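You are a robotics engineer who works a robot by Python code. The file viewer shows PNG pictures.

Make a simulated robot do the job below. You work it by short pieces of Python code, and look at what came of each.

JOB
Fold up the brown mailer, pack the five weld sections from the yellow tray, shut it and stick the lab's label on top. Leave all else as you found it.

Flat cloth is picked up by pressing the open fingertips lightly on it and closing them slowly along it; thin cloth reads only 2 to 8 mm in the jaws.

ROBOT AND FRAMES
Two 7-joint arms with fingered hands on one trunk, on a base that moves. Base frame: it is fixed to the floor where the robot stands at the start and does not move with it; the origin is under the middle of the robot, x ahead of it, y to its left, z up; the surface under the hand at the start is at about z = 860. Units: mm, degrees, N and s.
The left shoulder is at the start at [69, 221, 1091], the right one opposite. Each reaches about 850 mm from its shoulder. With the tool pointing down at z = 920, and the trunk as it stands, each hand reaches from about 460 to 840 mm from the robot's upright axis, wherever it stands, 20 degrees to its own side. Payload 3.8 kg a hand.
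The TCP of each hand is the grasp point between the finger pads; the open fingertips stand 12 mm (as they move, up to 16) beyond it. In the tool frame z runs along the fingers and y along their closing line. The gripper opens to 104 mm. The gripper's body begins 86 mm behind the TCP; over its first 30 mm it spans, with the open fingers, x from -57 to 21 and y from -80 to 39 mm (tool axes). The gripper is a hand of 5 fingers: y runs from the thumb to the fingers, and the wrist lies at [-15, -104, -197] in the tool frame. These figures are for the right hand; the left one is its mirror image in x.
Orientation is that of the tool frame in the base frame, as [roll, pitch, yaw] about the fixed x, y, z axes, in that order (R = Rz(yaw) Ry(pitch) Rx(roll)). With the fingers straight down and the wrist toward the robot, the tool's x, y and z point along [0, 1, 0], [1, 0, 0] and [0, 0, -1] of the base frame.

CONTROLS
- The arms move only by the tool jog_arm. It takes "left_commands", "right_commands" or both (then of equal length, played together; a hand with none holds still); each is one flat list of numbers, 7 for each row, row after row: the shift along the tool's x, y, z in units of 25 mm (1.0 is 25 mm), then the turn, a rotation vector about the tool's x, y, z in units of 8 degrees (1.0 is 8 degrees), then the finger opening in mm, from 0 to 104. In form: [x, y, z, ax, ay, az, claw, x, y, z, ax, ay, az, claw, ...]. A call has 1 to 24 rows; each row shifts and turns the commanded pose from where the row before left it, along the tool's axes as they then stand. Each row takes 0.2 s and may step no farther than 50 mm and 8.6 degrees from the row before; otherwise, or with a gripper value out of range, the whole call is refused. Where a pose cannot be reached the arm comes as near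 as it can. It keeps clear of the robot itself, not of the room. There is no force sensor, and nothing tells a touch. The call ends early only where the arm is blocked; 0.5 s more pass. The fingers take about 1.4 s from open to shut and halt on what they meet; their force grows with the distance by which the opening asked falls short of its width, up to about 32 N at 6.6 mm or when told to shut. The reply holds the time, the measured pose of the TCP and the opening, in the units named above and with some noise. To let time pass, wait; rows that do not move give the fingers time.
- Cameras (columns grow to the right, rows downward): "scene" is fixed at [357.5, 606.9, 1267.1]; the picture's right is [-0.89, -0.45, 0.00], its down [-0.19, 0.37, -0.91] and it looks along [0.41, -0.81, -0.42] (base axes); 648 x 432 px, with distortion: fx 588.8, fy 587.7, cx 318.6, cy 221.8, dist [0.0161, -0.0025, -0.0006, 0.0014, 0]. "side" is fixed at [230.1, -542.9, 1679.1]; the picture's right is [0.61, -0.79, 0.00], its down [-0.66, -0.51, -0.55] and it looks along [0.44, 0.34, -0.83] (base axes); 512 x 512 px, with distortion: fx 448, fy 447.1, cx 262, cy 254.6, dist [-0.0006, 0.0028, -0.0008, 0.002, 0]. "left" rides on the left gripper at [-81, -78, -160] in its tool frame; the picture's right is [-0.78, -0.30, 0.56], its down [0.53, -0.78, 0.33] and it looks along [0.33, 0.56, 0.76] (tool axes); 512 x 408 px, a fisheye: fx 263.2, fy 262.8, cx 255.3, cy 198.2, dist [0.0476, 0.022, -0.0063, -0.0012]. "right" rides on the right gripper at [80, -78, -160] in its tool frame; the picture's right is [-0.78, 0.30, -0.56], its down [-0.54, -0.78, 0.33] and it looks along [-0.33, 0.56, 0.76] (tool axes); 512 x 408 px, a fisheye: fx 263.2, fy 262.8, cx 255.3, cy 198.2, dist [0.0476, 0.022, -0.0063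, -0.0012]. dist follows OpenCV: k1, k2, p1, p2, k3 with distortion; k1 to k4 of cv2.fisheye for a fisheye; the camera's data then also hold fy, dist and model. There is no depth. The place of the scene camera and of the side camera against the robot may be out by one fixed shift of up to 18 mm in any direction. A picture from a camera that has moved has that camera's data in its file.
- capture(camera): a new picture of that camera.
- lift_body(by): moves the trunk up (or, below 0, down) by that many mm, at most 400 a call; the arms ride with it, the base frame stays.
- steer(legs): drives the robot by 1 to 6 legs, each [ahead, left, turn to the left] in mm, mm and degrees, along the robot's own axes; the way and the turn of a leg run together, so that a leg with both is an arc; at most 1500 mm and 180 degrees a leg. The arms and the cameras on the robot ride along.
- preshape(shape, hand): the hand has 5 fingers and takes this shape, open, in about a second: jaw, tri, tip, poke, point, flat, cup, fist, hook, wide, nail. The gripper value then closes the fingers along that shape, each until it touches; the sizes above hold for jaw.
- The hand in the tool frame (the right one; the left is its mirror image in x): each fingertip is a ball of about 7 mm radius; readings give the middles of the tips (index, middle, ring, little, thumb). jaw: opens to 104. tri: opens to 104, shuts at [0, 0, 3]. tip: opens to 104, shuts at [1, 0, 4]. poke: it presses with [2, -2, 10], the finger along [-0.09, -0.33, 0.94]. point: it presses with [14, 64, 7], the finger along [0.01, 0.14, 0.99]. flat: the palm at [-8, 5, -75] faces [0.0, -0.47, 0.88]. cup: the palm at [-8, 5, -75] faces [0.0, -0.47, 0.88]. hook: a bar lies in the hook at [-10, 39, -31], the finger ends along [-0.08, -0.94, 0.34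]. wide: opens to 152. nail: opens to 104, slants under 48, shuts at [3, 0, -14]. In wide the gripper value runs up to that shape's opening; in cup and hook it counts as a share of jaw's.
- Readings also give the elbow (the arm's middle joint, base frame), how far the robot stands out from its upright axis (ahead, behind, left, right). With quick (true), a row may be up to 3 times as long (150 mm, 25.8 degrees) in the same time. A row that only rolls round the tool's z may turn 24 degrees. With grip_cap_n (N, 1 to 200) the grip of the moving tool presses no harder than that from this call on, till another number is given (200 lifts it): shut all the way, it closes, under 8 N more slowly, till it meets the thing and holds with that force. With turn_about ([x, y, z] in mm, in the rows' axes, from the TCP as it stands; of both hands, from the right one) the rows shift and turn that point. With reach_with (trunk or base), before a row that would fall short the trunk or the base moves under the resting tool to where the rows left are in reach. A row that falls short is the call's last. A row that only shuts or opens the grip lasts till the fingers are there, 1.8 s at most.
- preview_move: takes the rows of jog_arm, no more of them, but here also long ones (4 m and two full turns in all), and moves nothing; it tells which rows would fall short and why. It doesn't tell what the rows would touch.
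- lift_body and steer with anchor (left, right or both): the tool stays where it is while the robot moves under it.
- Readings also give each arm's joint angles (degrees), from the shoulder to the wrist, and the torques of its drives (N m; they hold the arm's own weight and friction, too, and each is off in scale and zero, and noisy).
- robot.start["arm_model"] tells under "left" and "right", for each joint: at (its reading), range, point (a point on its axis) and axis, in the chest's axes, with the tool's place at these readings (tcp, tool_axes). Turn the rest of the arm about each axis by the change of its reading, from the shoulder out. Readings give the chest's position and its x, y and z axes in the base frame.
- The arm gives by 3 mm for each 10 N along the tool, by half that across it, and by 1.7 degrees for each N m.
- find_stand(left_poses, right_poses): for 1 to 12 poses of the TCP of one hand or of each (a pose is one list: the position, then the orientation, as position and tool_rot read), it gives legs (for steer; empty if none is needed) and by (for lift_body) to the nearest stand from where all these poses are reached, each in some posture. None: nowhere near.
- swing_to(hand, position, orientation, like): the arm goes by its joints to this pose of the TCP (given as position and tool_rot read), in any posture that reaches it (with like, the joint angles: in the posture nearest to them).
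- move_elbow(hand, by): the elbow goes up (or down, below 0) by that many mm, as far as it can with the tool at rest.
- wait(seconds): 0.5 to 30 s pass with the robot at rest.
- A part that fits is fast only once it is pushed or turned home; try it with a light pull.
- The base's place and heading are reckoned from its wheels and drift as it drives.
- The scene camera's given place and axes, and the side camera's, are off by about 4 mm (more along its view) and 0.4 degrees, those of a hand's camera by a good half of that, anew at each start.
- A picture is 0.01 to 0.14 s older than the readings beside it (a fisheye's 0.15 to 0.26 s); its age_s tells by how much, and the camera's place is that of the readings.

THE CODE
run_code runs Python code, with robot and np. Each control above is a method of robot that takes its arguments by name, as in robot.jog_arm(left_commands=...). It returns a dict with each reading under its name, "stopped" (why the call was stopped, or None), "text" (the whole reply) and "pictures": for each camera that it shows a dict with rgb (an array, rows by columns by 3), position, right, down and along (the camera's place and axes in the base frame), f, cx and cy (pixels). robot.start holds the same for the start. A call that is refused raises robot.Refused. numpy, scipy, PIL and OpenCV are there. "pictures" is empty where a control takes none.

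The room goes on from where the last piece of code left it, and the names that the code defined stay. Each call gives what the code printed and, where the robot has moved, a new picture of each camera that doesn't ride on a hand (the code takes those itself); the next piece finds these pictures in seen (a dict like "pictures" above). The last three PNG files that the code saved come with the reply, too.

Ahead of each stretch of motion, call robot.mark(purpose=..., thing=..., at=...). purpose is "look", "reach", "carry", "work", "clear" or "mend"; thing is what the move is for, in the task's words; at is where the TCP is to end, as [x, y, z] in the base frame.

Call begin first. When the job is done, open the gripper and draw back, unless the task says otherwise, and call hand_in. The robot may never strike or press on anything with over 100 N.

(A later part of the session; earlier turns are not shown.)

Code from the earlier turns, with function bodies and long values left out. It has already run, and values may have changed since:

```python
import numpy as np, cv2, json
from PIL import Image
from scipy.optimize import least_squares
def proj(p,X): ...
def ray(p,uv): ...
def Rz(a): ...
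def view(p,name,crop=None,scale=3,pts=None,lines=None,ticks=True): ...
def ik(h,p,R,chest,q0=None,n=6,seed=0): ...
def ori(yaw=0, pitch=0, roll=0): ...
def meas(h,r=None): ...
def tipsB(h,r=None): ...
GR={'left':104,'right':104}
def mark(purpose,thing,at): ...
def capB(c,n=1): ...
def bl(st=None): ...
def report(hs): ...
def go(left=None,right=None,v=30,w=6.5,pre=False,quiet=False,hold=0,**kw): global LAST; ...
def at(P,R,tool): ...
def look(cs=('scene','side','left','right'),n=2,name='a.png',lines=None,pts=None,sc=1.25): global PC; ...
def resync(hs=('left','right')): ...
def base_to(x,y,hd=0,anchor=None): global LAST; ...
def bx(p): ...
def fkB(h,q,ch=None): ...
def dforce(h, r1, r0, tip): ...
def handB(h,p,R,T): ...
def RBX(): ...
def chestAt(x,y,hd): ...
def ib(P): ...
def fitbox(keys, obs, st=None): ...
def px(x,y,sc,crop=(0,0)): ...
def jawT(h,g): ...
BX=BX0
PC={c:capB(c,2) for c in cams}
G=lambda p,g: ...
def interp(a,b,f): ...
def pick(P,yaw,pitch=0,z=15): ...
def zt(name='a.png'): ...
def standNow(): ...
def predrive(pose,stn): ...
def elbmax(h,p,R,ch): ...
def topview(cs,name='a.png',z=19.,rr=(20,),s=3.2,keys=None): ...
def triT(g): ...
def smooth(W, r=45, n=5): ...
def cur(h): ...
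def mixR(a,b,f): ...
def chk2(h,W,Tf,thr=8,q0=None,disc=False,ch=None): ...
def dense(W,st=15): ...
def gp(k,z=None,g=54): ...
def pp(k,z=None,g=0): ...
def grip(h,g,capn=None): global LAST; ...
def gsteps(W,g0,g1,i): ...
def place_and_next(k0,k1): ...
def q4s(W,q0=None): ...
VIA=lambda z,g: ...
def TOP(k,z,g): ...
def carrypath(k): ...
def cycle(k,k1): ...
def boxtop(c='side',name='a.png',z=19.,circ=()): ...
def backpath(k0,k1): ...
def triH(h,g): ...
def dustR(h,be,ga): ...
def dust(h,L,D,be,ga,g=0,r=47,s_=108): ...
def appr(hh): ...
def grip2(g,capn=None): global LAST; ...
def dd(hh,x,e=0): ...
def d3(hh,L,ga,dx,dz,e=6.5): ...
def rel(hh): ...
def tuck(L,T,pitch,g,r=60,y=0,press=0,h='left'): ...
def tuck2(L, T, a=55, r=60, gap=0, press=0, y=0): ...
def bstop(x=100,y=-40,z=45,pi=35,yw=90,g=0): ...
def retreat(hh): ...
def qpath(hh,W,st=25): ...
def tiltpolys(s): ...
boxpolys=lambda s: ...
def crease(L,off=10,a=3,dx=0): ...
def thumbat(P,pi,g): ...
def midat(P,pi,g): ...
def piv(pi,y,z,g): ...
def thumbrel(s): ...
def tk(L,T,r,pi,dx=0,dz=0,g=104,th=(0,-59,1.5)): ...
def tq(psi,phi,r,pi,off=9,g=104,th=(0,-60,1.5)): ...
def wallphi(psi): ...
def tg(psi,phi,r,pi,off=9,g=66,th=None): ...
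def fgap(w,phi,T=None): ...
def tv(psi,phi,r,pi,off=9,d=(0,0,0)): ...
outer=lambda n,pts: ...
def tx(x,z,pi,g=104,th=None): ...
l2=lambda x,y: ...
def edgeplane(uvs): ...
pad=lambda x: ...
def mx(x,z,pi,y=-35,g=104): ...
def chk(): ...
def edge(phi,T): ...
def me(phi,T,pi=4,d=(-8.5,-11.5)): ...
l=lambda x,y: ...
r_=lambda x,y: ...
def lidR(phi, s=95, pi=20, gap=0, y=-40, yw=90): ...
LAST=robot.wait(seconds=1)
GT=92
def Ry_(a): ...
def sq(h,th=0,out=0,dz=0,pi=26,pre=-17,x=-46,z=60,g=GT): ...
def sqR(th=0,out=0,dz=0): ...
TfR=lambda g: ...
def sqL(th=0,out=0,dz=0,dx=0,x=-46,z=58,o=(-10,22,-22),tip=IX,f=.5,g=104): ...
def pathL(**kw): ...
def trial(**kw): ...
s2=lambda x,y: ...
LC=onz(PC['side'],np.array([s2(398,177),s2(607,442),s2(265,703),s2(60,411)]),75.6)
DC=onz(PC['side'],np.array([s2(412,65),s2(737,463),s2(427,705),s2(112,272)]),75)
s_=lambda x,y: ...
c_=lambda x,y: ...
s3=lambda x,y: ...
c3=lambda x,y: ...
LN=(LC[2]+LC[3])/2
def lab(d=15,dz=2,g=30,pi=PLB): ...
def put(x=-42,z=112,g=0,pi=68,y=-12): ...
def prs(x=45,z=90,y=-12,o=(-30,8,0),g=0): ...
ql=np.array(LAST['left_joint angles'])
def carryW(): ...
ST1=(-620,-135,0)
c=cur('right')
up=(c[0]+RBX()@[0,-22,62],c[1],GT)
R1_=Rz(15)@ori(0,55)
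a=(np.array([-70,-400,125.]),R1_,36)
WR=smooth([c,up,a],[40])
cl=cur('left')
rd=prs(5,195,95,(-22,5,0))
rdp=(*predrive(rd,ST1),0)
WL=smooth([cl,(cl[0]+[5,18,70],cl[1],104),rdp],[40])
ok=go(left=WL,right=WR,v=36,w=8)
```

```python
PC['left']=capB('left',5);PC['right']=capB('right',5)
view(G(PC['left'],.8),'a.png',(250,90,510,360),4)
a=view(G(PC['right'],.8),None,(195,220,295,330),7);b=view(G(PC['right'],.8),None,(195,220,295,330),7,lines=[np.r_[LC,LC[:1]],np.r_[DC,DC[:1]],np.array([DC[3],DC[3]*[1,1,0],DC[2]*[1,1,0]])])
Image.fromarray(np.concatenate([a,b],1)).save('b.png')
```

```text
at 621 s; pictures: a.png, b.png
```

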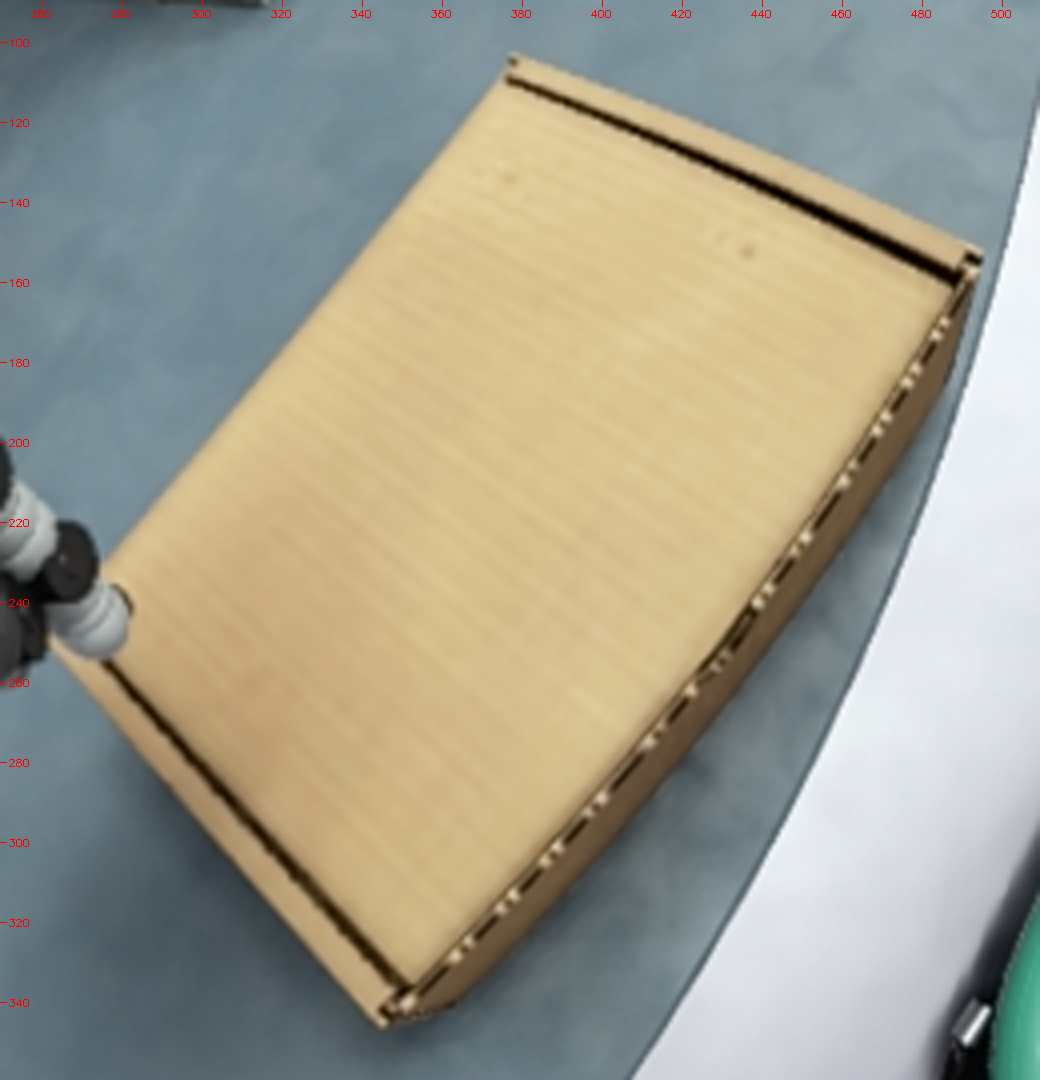

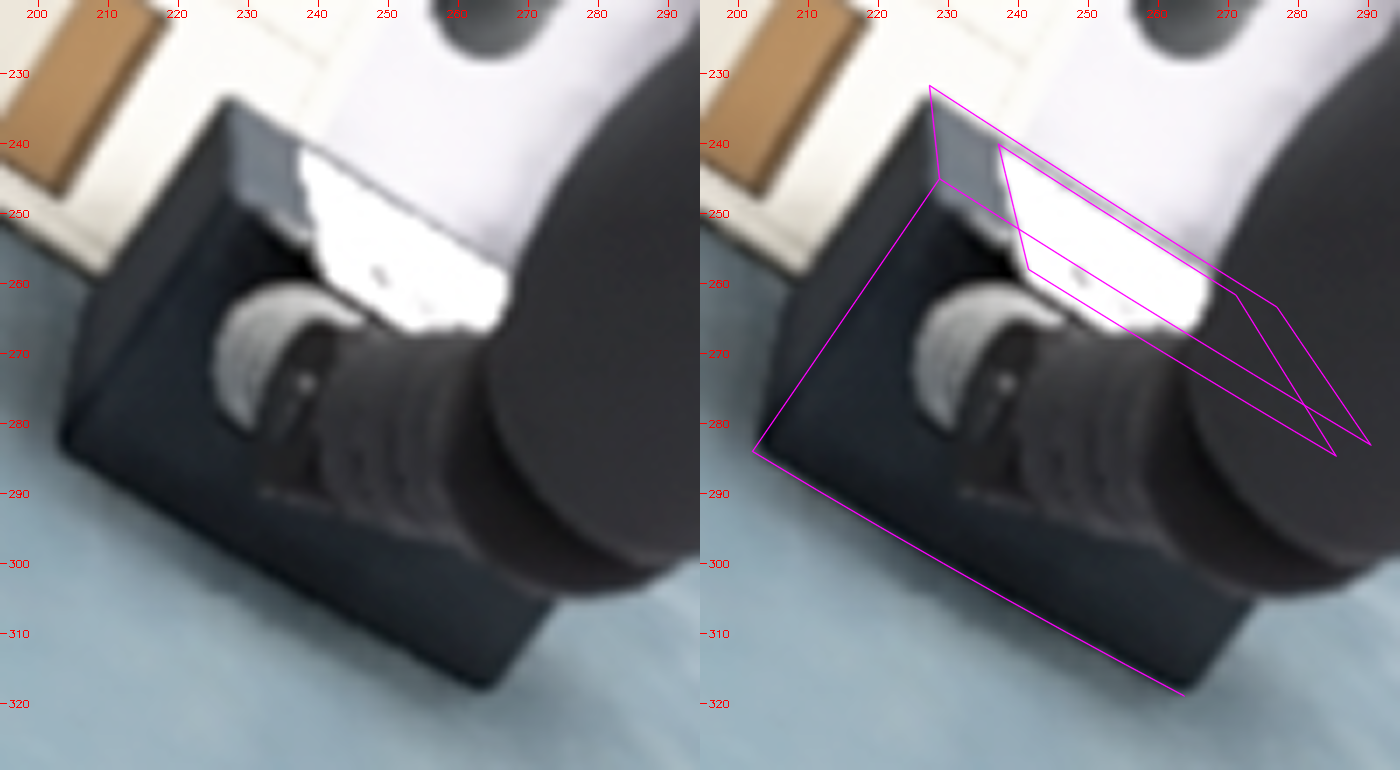

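```python
l4=lambda x,y:px(x,y,4,(250,90))
sL=fitbox(['x','y','yaw'],[('left',l4(514,57),'Or',2),('left',l4(981,254),'Or',1),('left',l4(384,1024),'Ol',1),('left',l4(200,820),'Ol',(1,2))],dict(BX,zs=1.5))
LN[2]=74.8
GR['right']=36
c=cur('right');WR=smooth([c,lab(-70,6,36),lab(-16,1,36)],[35])
chk2('right',dense([c]+WR,15)[1:],TfR,15)
go(right=WR,v=28)
PC={k:capB(k,4) for k in ('side','right')}
T_=tipsB('right')[[0,1,4]]
a=view(G(PC['right'],.8),None,(185,180,315,330),5.5,lines=[np.r_[LC,LC[:1]]],pts=T_);b=view(G(PC['side'],.8),None,(320,400,470,512),6,pts=T_)
Image.fromarray(np.concatenate([a,np.pad(b,((0,a.shape[0]-b.shape[0]),(0,0),(0,0)))],1)).save('a.png')
```

```text
{'x': -67.9, 'y': 4.7, 'yaw': -9.6} res [-0.   1.4 -1.1  1.6  0.7 -0.7 -1.5]
e0 elbow y 651 [69, 71, -98, 68, 86, 44, 7] {}
right pos [  18.1 -646.7   78.2] err [ 0.8 -0.9  0.7] [-0.1 -0.2  0.2] grip 34.3 q [ 68  71 -96  68  85  44   8] elb [-475. -624.  261.]
   tips [[33.5, -638.7, 98.7], [33.4, -654.7, 97.9], [-32.8, -673.5, 98.0], [-38.9, -685.6, 100.5], [9.0, -646.5, 53.7]]
at 624 s; pictures: scene, side, a.png
```

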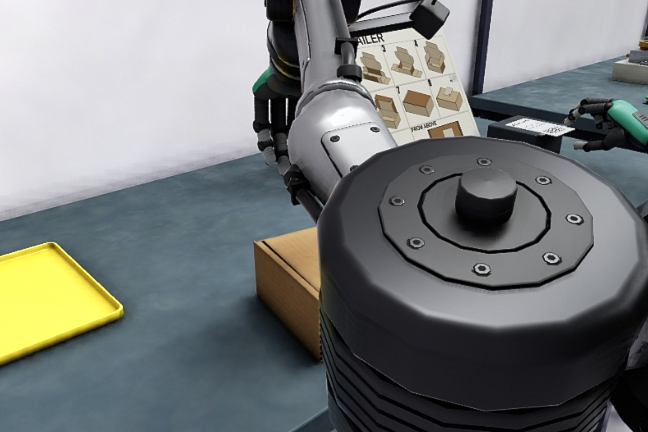

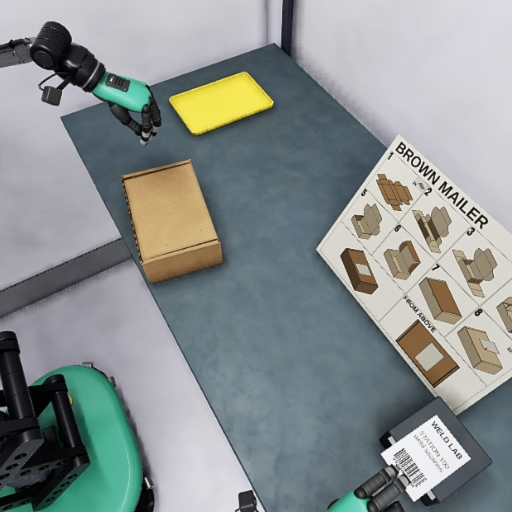

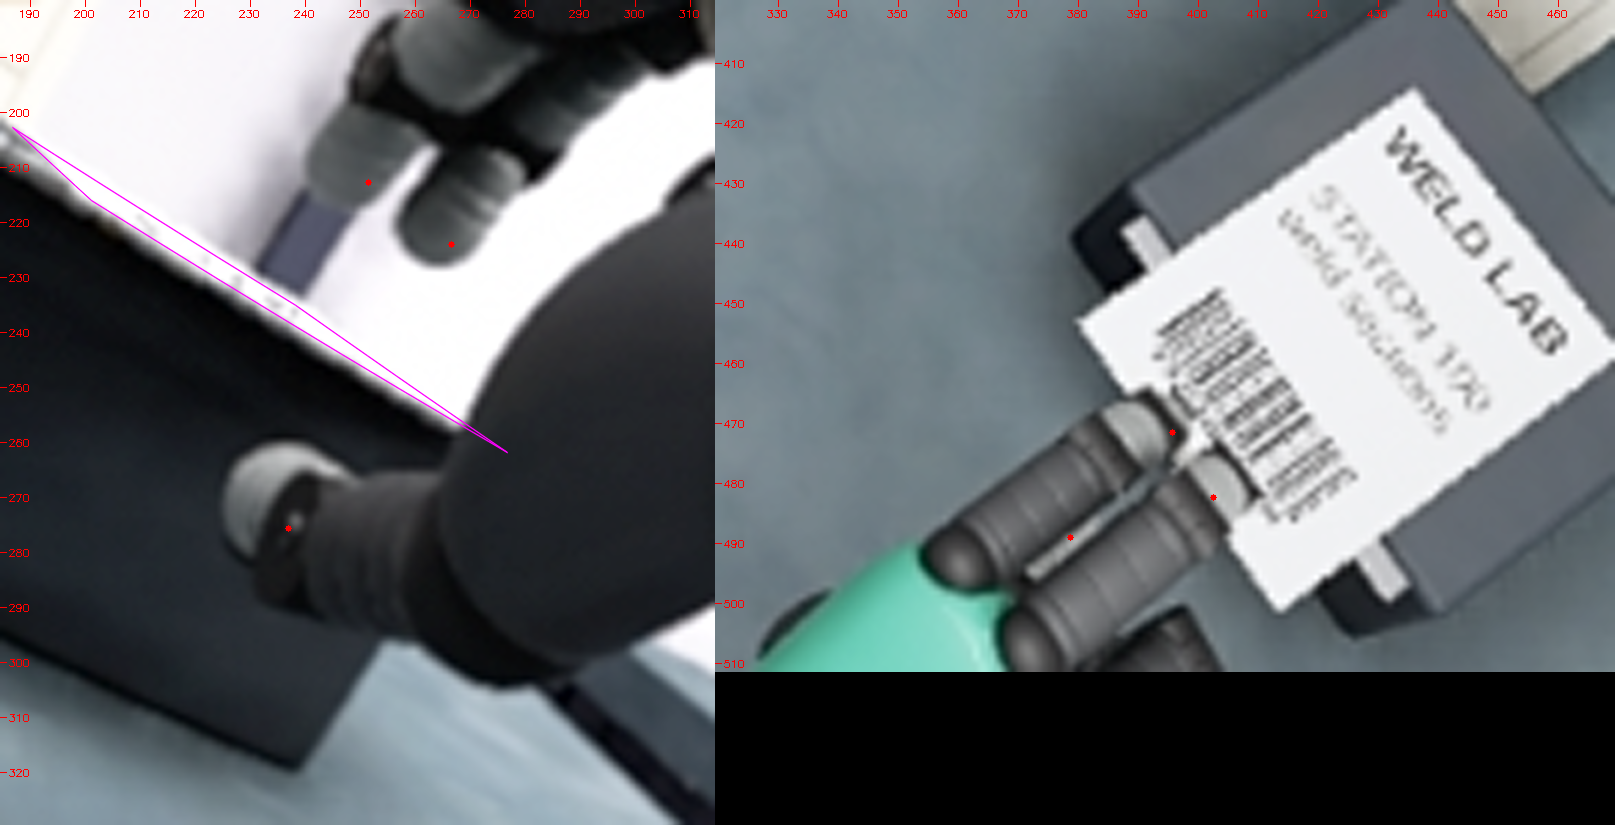

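```python
mark('reach',"the lab's label",lab(14,1)[0])
go(right=[lab(14,1,36)],v=16)
grip('right',0,12)
report(['right'])
PC={k:capB(k,4) for k in ('side','right')}
T_=tipsB('right')[[0,1,4]]
a=view(G(PC['right'],.8),None,(165,170,315,320),5.5,lines=[np.r_[LC,LC[:1]]],pts=T_);b=view(G(PC['side'],.8),None,(350,390,500,512),6,pts=T_,lines=[np.r_[LC,LC[:1]]])
Image.fromarray(np.concatenate([a,np.pad(b,((0,a.shape[0]-b.shape[0]),(0,0),(0,0)))],1)).save('a.png')
```

```text
right pos [  48.4 -645.7   79.2] err [ 1.1 -1.1  1.7] [-0.1 -0.2  0.3] grip 34.3 q [ 71  64 -99  59  84  43  12] elb [-446. -607.  255.]
   tips [[63.7, -637.7, 99.7], [63.6, -653.7, 98.9], [-2.5, -672.6, 99.0], [-8.6, -684.7, 101.5], [39.3, -645.4, 54.7]]
grip 1.5 None [[9.2, 5.1, 3.7], [-9.5, 5.0, 4.3], [-24.9, -6.9, -58.1], [-36.2, -8.4, -64.0], [-0.2, -9.4, 1.5]]
right pos [  48.6 -644.3   81.5] err [1.4 0.3 4. ] [-0.1 -0.2  0.1] grip 1.5 q [ 71  64 -99  59  84  43  12] elb [-446. -605.  254.]
   tips [[53.9, -634.8, 84.3], [55.2, -653.5, 83.9], [-4.9, -671.4, 102.5], [-10.3, -682.9, 104.0], [45.6, -644.6, 72.5]]
at 627 s; pictures: scene, side, a.png
```

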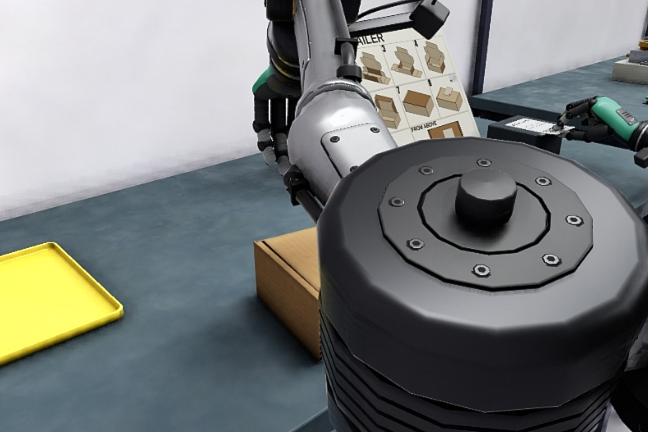

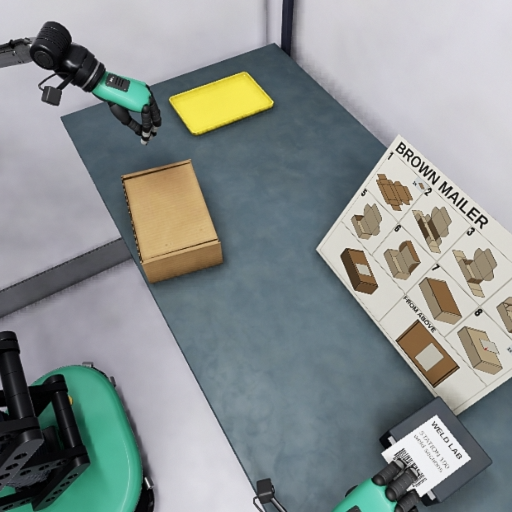

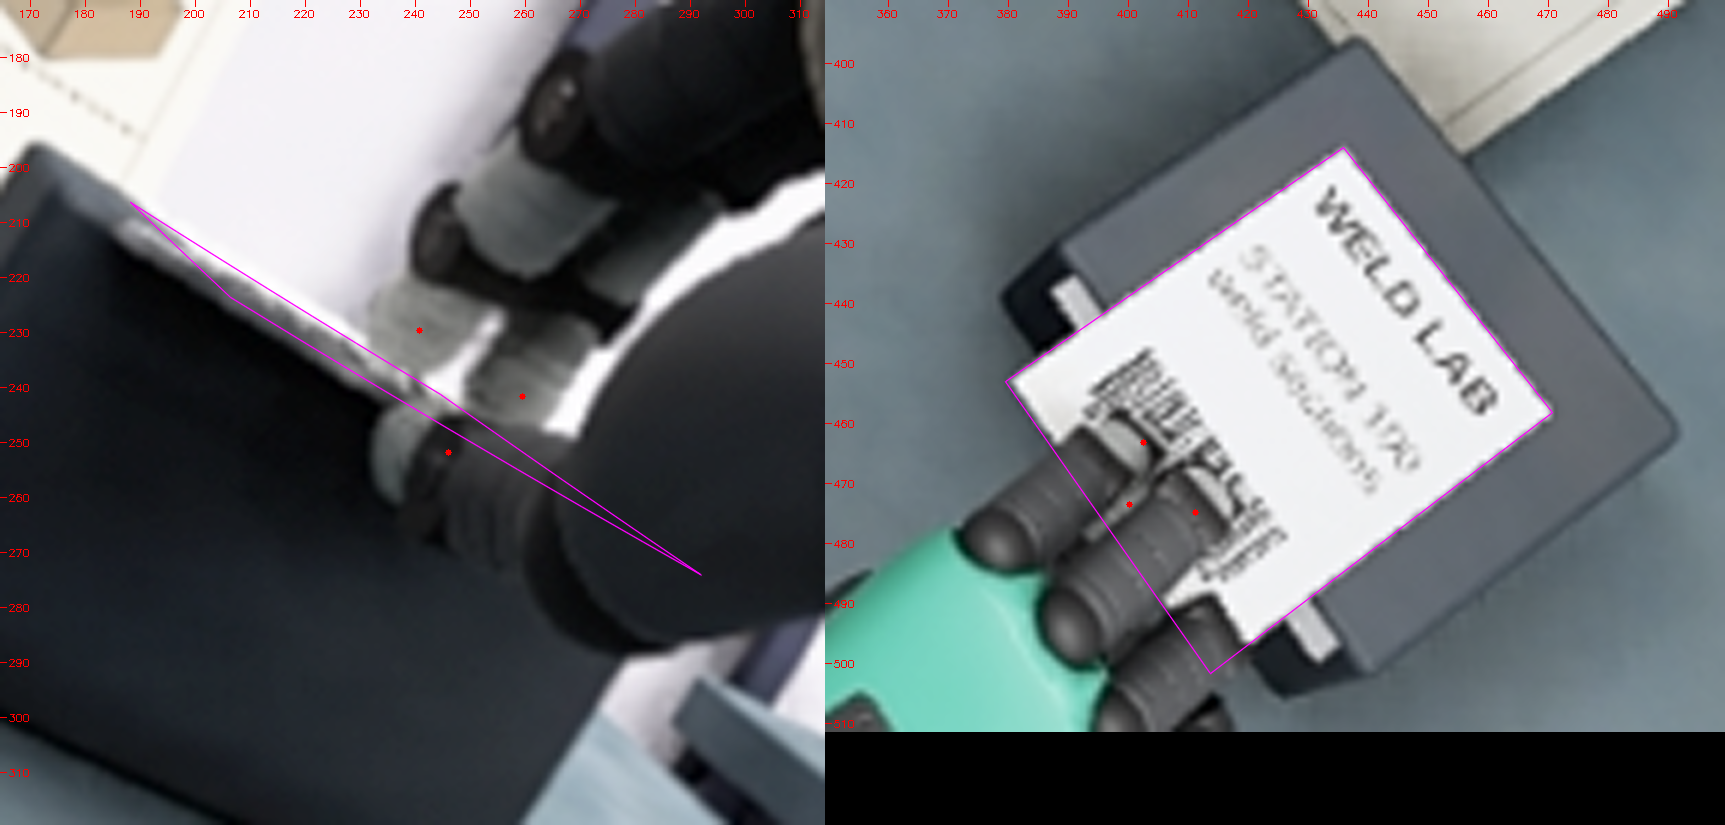

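```python
W=[lab(15,18,0),lab(18,36,0),lab(18,55,0),lab(0,85,0)]
mark('carry',"the lab's label to the mailer's lid",put()[0])
r0=LAST
go(right=W,v=14)
print(LAST['right_fingertips'],dforce('right',LAST,r0,[0,0,3]))
look(('side','right','scene'),n=3,sc=1.6)
```

```text
right pos [  33.9 -645.4  162.3] err [ 0.7 -0.3  0.8] [-0.1 -0.1  0.3] grip 0.3 q [ 77  76 -94  75  84  32   7] elb [-491. -635.  291.]
   tips [[38.4, -635.5, 163.9], [38.5, -654.9, 164.2], [-24.7, -673.5, 189.7], [-29.8, -685.1, 190.2], [32.4, -645.5, 155.7]]
[[9.7, 3.7, 3.6], [-9.7, 3.6, 2.8], [-25.4, -3.8, -65.7], [-36.8, -6.0, -70.9], [0.0, -6.6, 1.7]] [2.7 1.2 1.8]
at 629 s; pictures: scene, side, a.png
```

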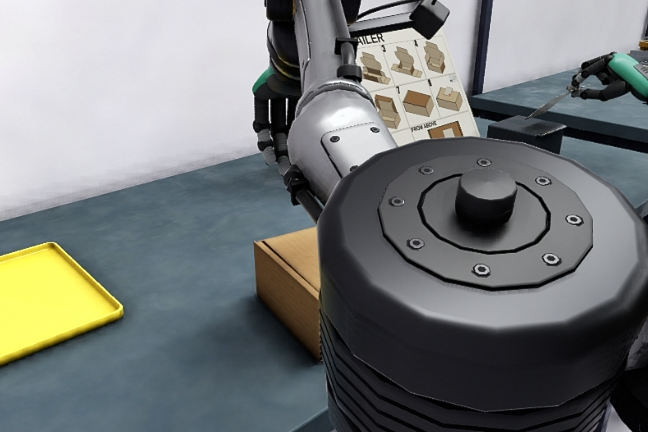

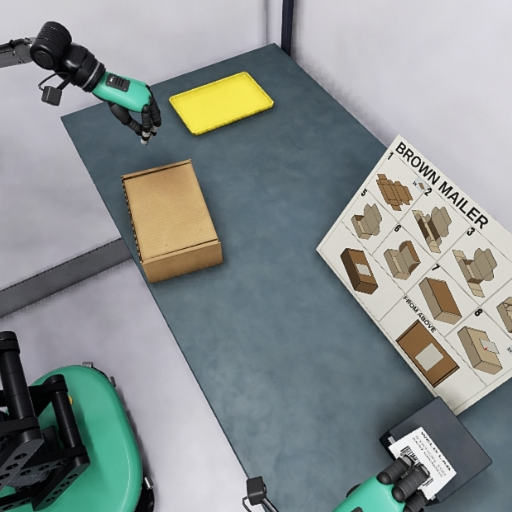

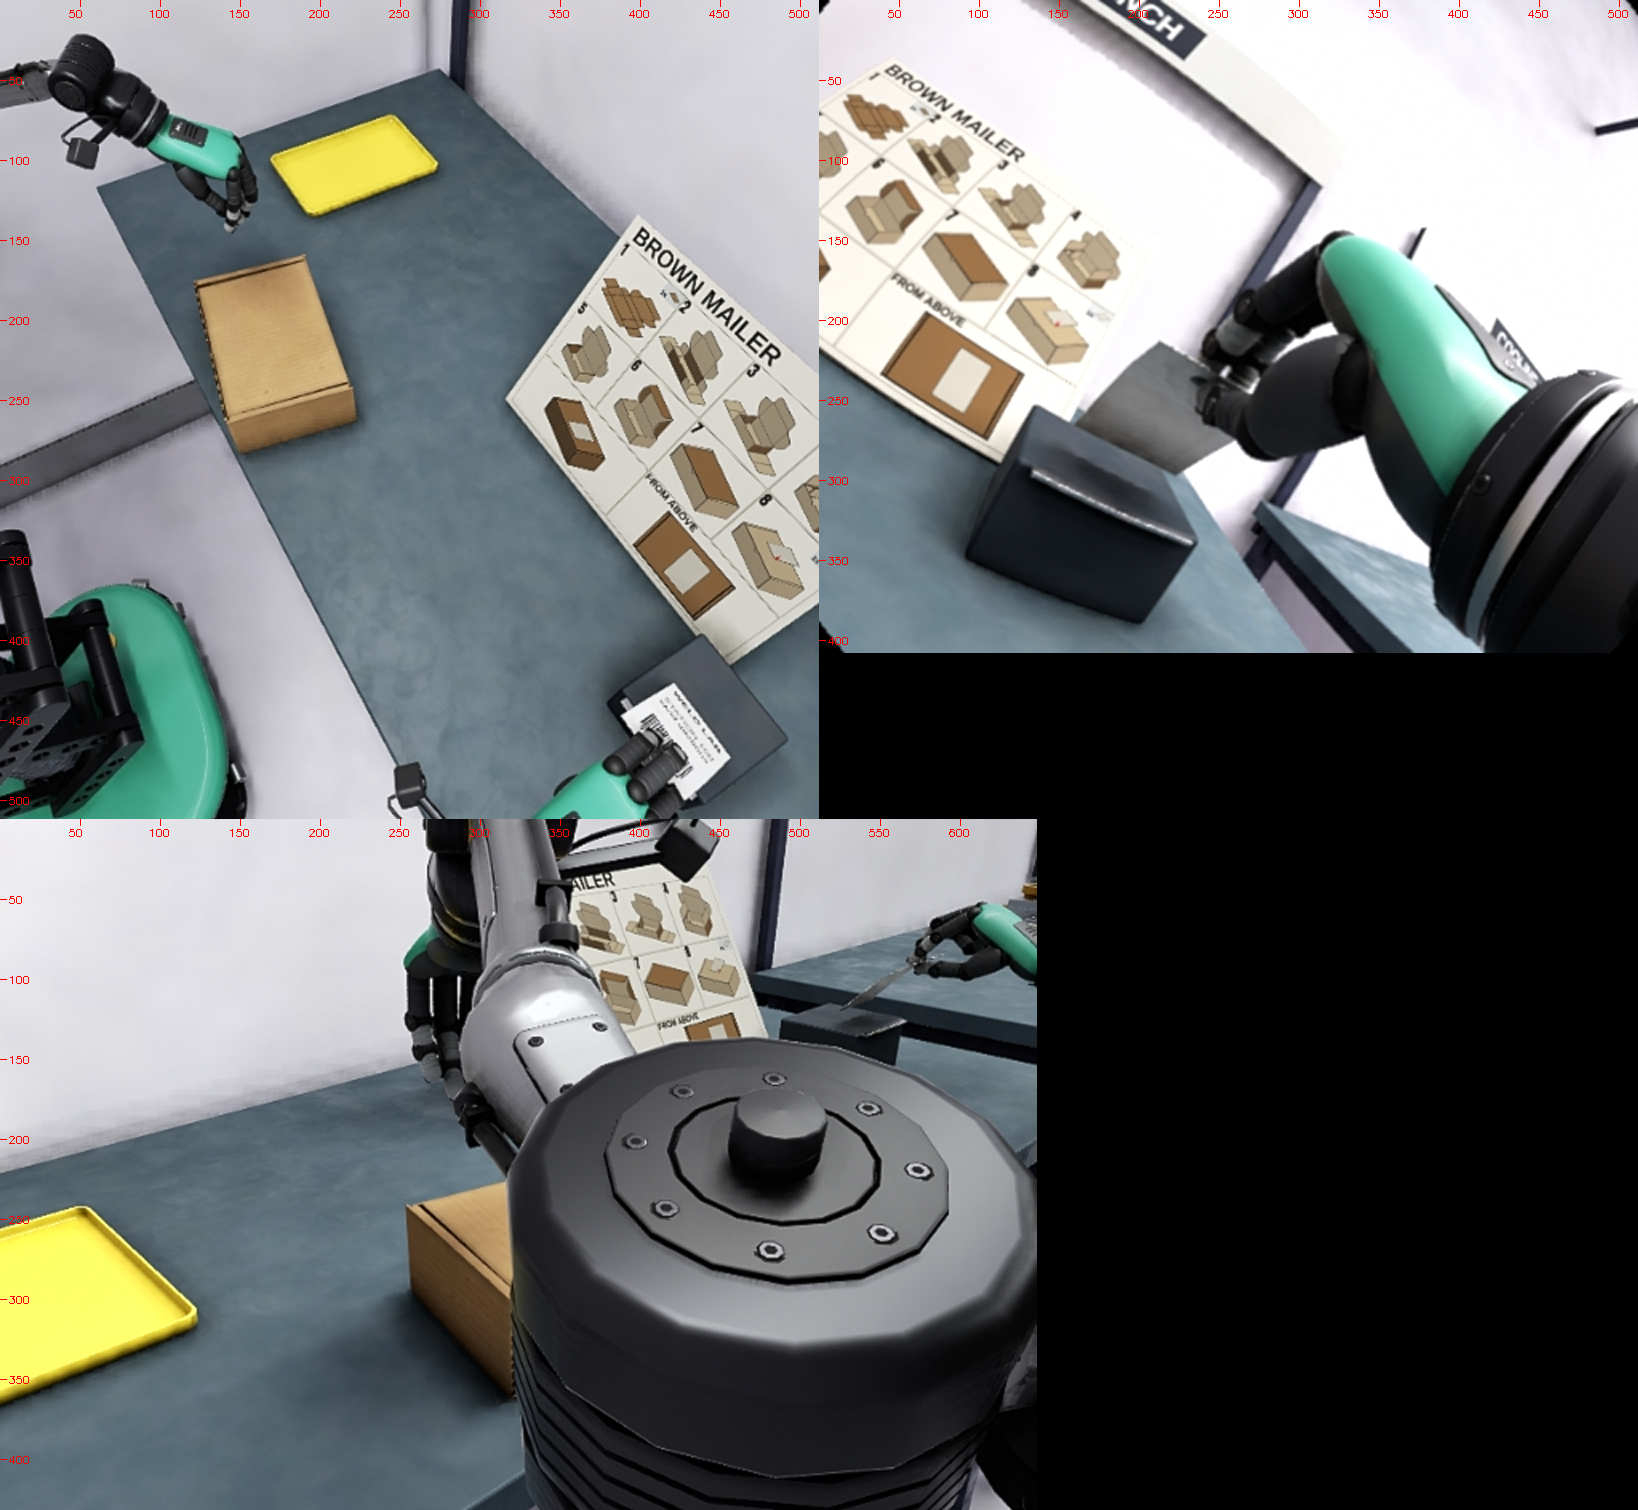

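```python
PC={k:capB(k,6) for k in ('side','right','scene')}
a=view(G(PC['right'],.7),None,(150,195,280,310),6);b=view(G(PC['side'],.8),None,(370,410,480,512),6.7);c=view(G(PC['scene'],.6),None,(505,55,605,135),8.6)
H=max(x.shape[0] for x in (a,b,c));Image.fromarray(np.concatenate([np.pad(x,((0,H-x.shape[0]),(0,0),(0,0))) for x in (a,b)],1)).save('a.png');Image.fromarray(c).save('b.png')
view(PC['right'],'c.png',(25,175,145,290),8)
```

```text
at 630 s; pictures: a.png, b.png, c.png
```

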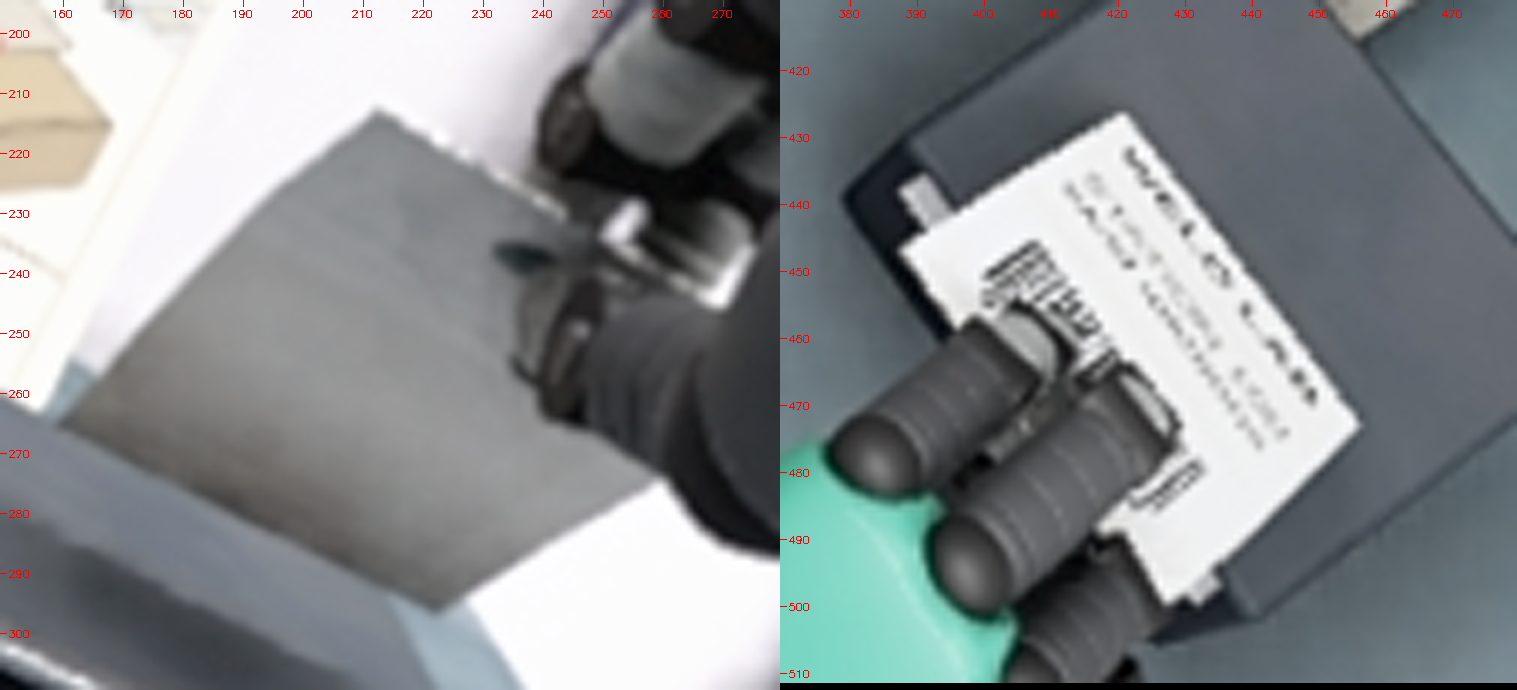

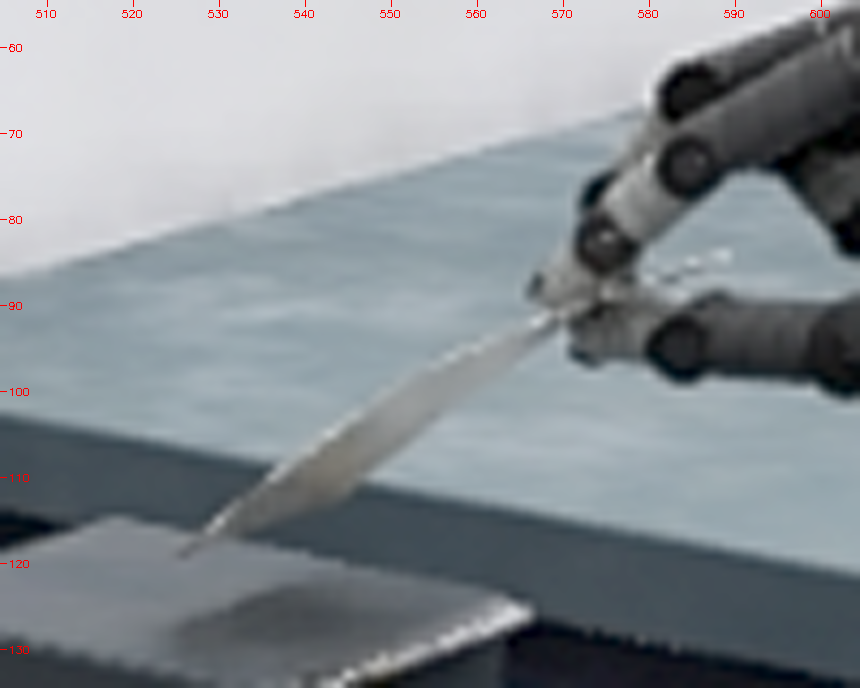

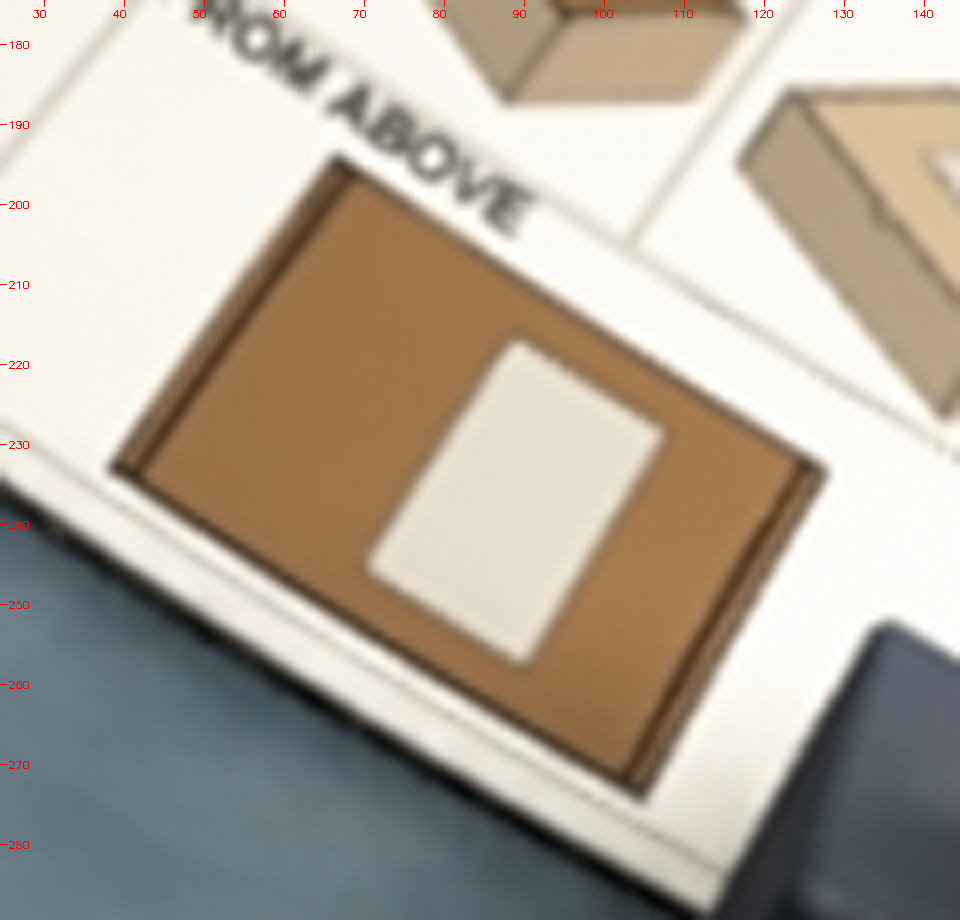

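```python
ra=lambda x,y:px(x,y,6,(150,195));sb=lambda x,y:px(x-780,y,6.7,(370,410));sc_=lambda x,y:px(x,y,8.6,(505,55));rc=lambda x,y:px(x,y,8,(25,175))
def tri2(obs):
    A=np.zeros((3,3));b=np.zeros(3)
    for c,uv in obs:
        d=ray(PC[c],np.array([uv]))[0];d/=np.linalg.norm(d);o=np.array(PC[c]['position']);M=np.eye(3)-np.outer(d,d);w=1/np.linalg.norm(o-[60,-640,120])**2;A+=w*M;b+=w*M@o
    X=np.linalg.solve(A,b);return X,[(proj(PC[c],X)[0]-uv).round(1).tolist() for c,uv in obs]
p,R=meas('right');LT={}
for n,obs in dict(FL=[('right',ra(55,427)),('side',sb(1123,112)),('scene',sc_(178,557))],FR=[('right',ra(437,612)),('side',sb(1362,426)),('scene',sc_(335,498))],NL=[('right',ra(377,108)),('side',sb(900,250))]).items():
    X,r=tri2(obs);LT[n]=(X-p)@R;print(n,X.round(1),r,'tool',LT[n].round(1))
print(np.linalg.norm(LT['FL']-LT['FR']),np.linalg.norm(LT['FL']-LT['NL']))
def nrm(uv): d=ray(PC['right'],np.array(uv));c=d.mean(0);c/=np.linalg.norm(c);u=np.cross(c,[0,0,1]);u/=np.linalg.norm(u);v=np.cross(c,u);return (np.c_[d@u,d@v]/(d@c)[:,None])
Q=nrm([rc(335,152),rc(830,472),rc(643,803),rc(107,467),rc(517,337),rc(667,432),rc(526,666),rc(365,568)]).astype(np.float32)
Hh=cv2.getPerspectiveTransform(Q[:4],np.float32([[80,124.5],[80,-124.5],[-80,-124.5],[-80,124.5]]));o=cv2.perspectiveTransform(Q[None,4:],Hh)[0];print(o.round(1),o.mean(0))
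```

```text
FL [ 108.6 -606.1   92. ] [[0.1, -0.1], [-0.4, 0.2], [-1.1, 0.8]] tool [ 36.1 -26.3 100.3]
FR [ 112.  -681.6   93.8] [[0.1, 0.0], [-0.4, -0.8], [-0.4, 0.3]] tool [-39.5 -24.9  99.5]
NL [  22.8 -606.9  165.2] [[0.2, 0.1], [-0.4, -0.9]] tool [39.  -1.8 -9.7]
75.63279246852566 112.765828521252
[[ 57.2  16.2]
 [ 57.4 -57.6]
 [-56.4 -57.9]
 [-57.1  16.5]] [  0.28943348 -20.722378  ]
at 630 s; pictures: none, as the robot has not moved
```

```python
BX.update(x=-68.5,y=3.4,yaw=-9.5)
def put(x=-42,z=112,g=0,pi=72,y=-19.5,yw=1.2): R=RBX()@ori(yw,pi);return at(bx((x,y,z)),R,(0,0,3.2)),R,g
w=put(-29,150);print([ib(w[0]+w[1]@LT[k]).round(1).tolist() for k in LT])
c=cur('right');e_=put(-29,178,0,70);m=(np.array([-50,-330,185.]),interp(c,e_,.55)[1],0)
WR=smooth([c,m,e_,put(-29,152)],[120,20])
qpath('right',[c]+WR,70)
_,C1,r1=handB('left',*cur('left')[:2],jawT('left',0))
print(min((np.linalg.norm(C1[:,None]-handB('right',b[0],b[1],TfR(0))[1][None],axis=2)-r1[:,None]-handB('right',b[0],b[1],TfR(0))[2][None]).min() for b in WR))
go(right=WR,v=36,pre=True)
```

```text
[[54.5, 18.3, 95.0], [55.8, -57.3, 96.6], [-42.6, 19.2, 152.3]]
0 [77, 76, -94, 75, 85, 32, 6] [207.0, -623.0, 162.0]
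0 [77, 80, -95, 99, 115, 38, -30] [165.0, -529.0, 169.0]
0 [77, 76, -96, 114, 131, 52, -53] [123.0, -435.0, 176.0]
0 [75, 71, -95, 120, 136, 62, -62] [99.0, -380.0, 180.0]
0 [74, 62, -95, 123, 138, 72, -70] [76.0, -325.0, 182.0]
0 [73, 52, -95, 123, 139, 81, -76] [54.0, -269.0, 183.0]
0 [72, 40, -94, 120, 139, 89, -82] [34.0, -212.0, 183.0]
0 [70, 22, -95, 110, 137, 98, -88] [4.0, -125.0, 181.0]
0 [68, 3, -95, 95, 135, 102, -90] [-26.0, -38.0, 179.0]
0 [68, 1, -95, 93, 135, 102, -90] [-28.0, -30.0, 178.0]
0 [67, 0, -95, 91, 134, 103, -90] [-30.0, -24.0, 174.0]
0 [67, -1, -96, 90, 134, 103, -89] [-32.0, -21.0, 168.0]
0 [66, -2, -97, 88, 133, 103, -88] [-32.0, -20.0, 159.0]
0 [66, -2, -98, 87, 132, 103, -87] [-32.0, -20.0, 153.0]
82.58464534193621
20 rows; every row is in reach
right fingertips at the last pose, as now bent (base frame): [[572.0, 8.0, 1017.0], [563.0, -7.0, 1018.0], [497.0, 14.0, 1032.0], [486.0, 7.0, 1031.0], [564.0, 3.0, 1008.0]]
at 630 s; pictures: scene, side
```

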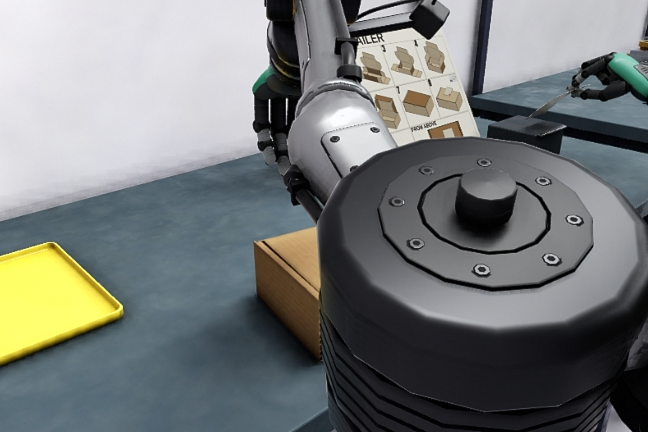

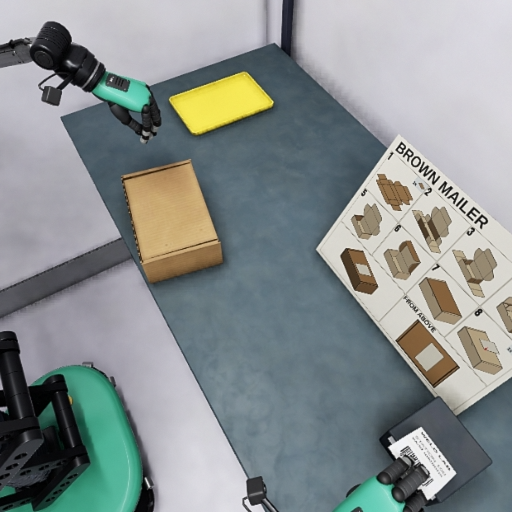

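```python
mark('carry',"the lab's label onto the mailer's lid",put(-39,110)[0])
go(right=WR,v=36)
PC={k:capB(k,5) for k in ('side','right','left')}
TG=np.array([bx((x,y,81.5 if x>0 else 79)) for x,y in ((57,17.5),(57,-58.5),(-57,-58.5),(-57,17.5),(57,17.5))])
a=view(G(PC['side'],.8),None,(110,150,230,290),6,lines=[TG]);b=view(G(PC['left'],.8),None,(250,90,510,370),3,lines=[TG])
Image.fromarray(np.concatenate([a,b],1)).save('a.png');view(G(PC['right'],.7),'b.png',(60,150,340,408),3.5,lines=[TG])
```

```text
right pos [-102.9   -9.3  155.7] err [0.5 1.3 2.7] [ 0.2 -0.   0.4] grip 0.0 q [ 60  -1 -93  87 126  99 -89] elb [-344. -321.  153.]
   tips [[-97.7, -1.6, 157.7], [-99.7, -19.2, 157.6], [-169.4, -25.7, 172.3], [-176.6, -36.2, 171.8], [-103.5, -9.3, 147.1]]
at 635 s; pictures: scene, side, a.png, b.png
```

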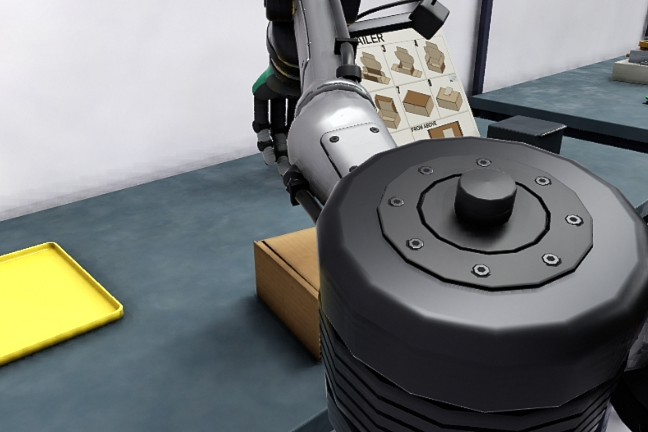

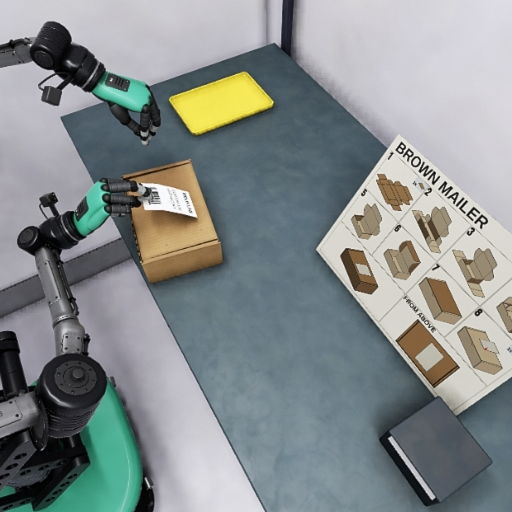

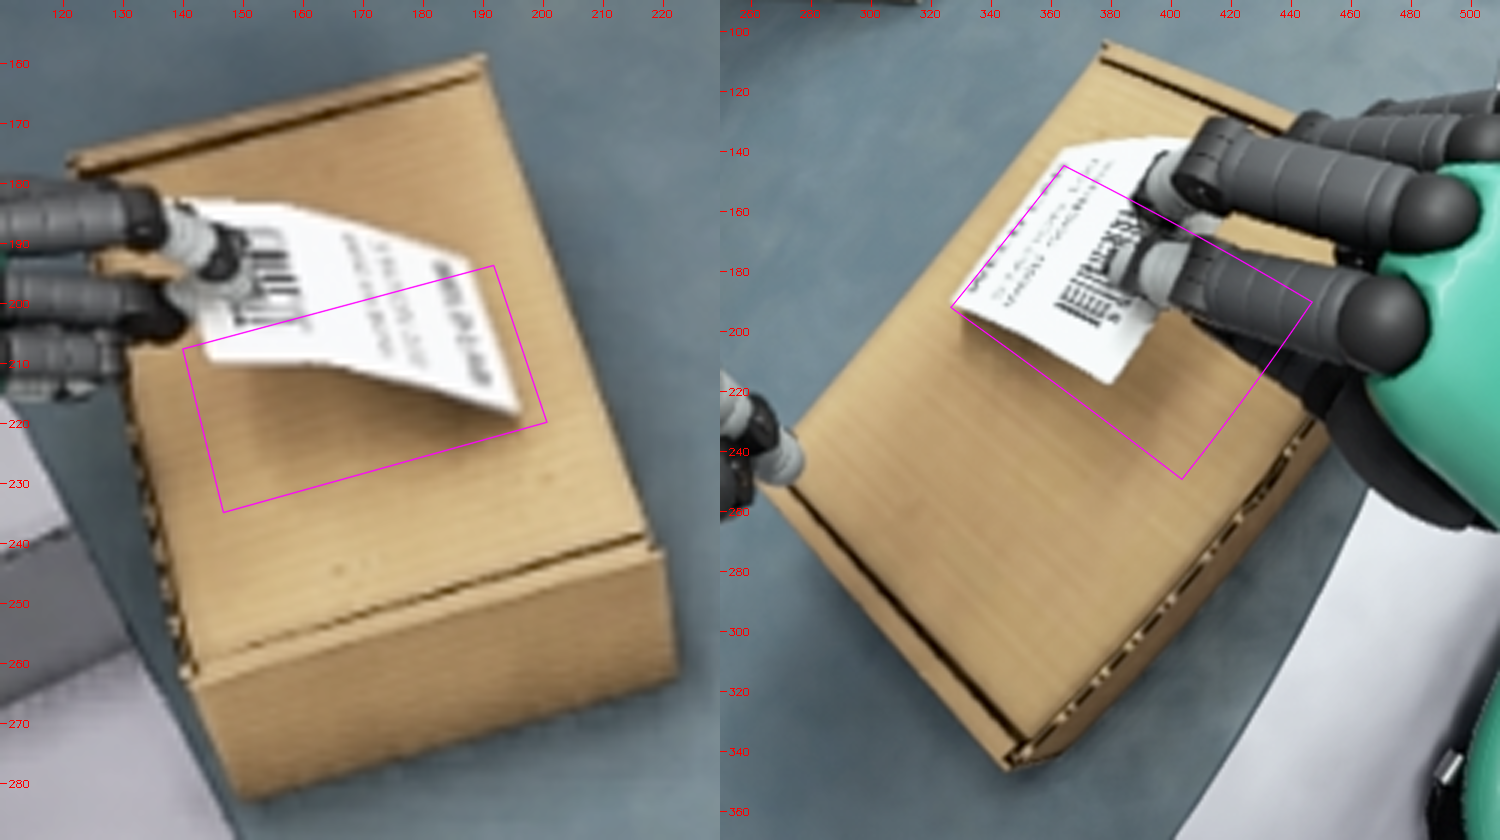

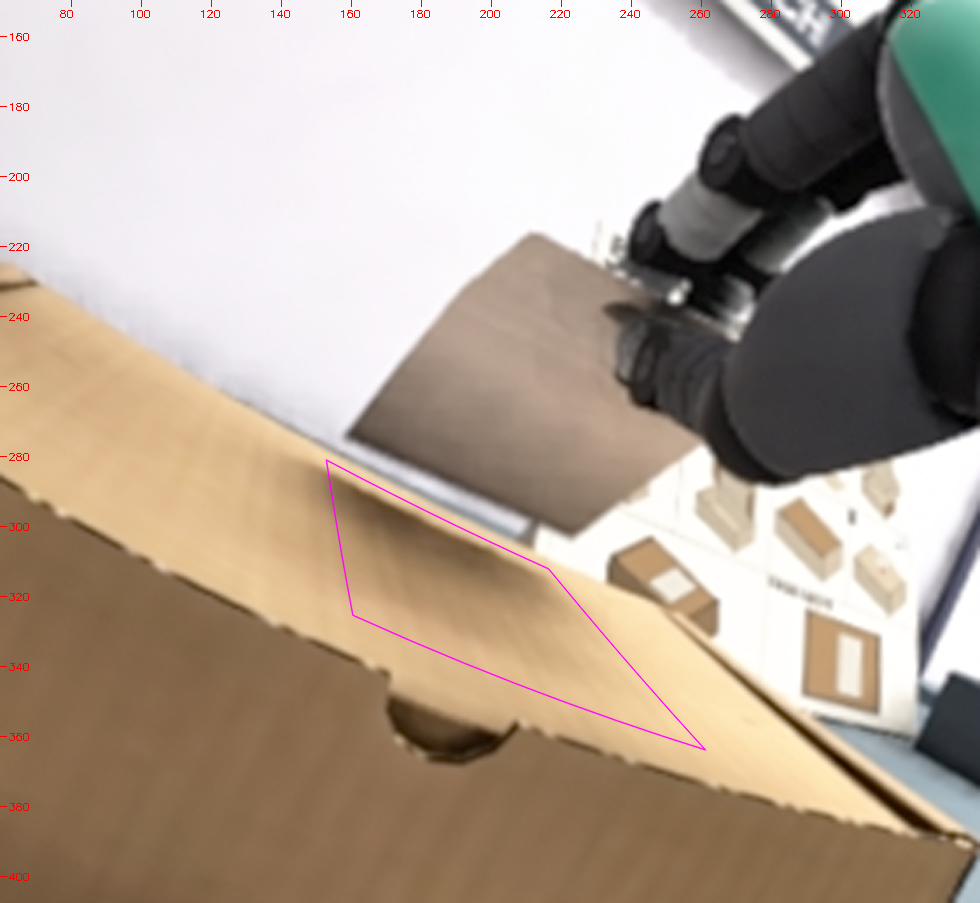

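```python
sa=lambda x,y:px(x,y,6,(110,150));lb=lambda x,y:px(x-720,y,3,(250,90));rb=lambda x,y:px(x,y,3.5,(60,150))
def tri3(obs):
    f=lambda X:np.concatenate([proj(PC[c],X)[0]-uv for c,uv in obs]);s=least_squares(f,bx((0,0,100)));return s.x,s.fun.round(1)
for n,obs in dict(FL=[('right',rb(346,437)),('side',sa(468,259)),('left',lb(949,302))],FR=[('right',rb(574,538)),('side',sa(521,415)),('left',lb(1060,151))],NL=[('right',rb(533,232)),('left',lb(1111,385))],NR=[('side',sa(210,361))]).items():
    if len(obs)>1: X,r=tri3(obs);print(n,ib(X).round(1),r)
sA=fitbox(['x','y','yaw'],[('side',sa(484,57),'Ol',2),('side',sa(68,157),'Ol',1),('side',sa(664,552),'Or',2),('side',sa(678,675),'Or',3),('side',sa(190,685),'Or',1),('side',sa(245,800),'Or',0),('left',lb(1105,43),'Or',2),('left',lb(1007,768),'Ol',1)],dict(BX,zs=1.5))
print(ib(meas('right')[0]+meas('right')[1]@[0,0,3.2]).round(1))
```

```text
FL [51.4 16.8 91. ] [-0.2 -0.3  1.2 -1.   1.2  0.1]
FR [ 52.4 -59.   94.1] [-0.3  0.   1.4 -1.9  1.5  0. ]
NL [-44.8  19.2 154. ] [ 0.6  0.3 -0.6  0.5]
{'x': -67.9, 'y': 4.8, 'yaw': -9.6} res [ 0.2 -0.   0.7 -0.4 -0.7 -0.4 -0.2 -0.4  0.4 -1.2 -0.6 -0.7  0.3  1.
  1.2 -1.2]
[-28.8 -18.1 154.7]
at 635 s; pictures: none, as the robot has not moved
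```

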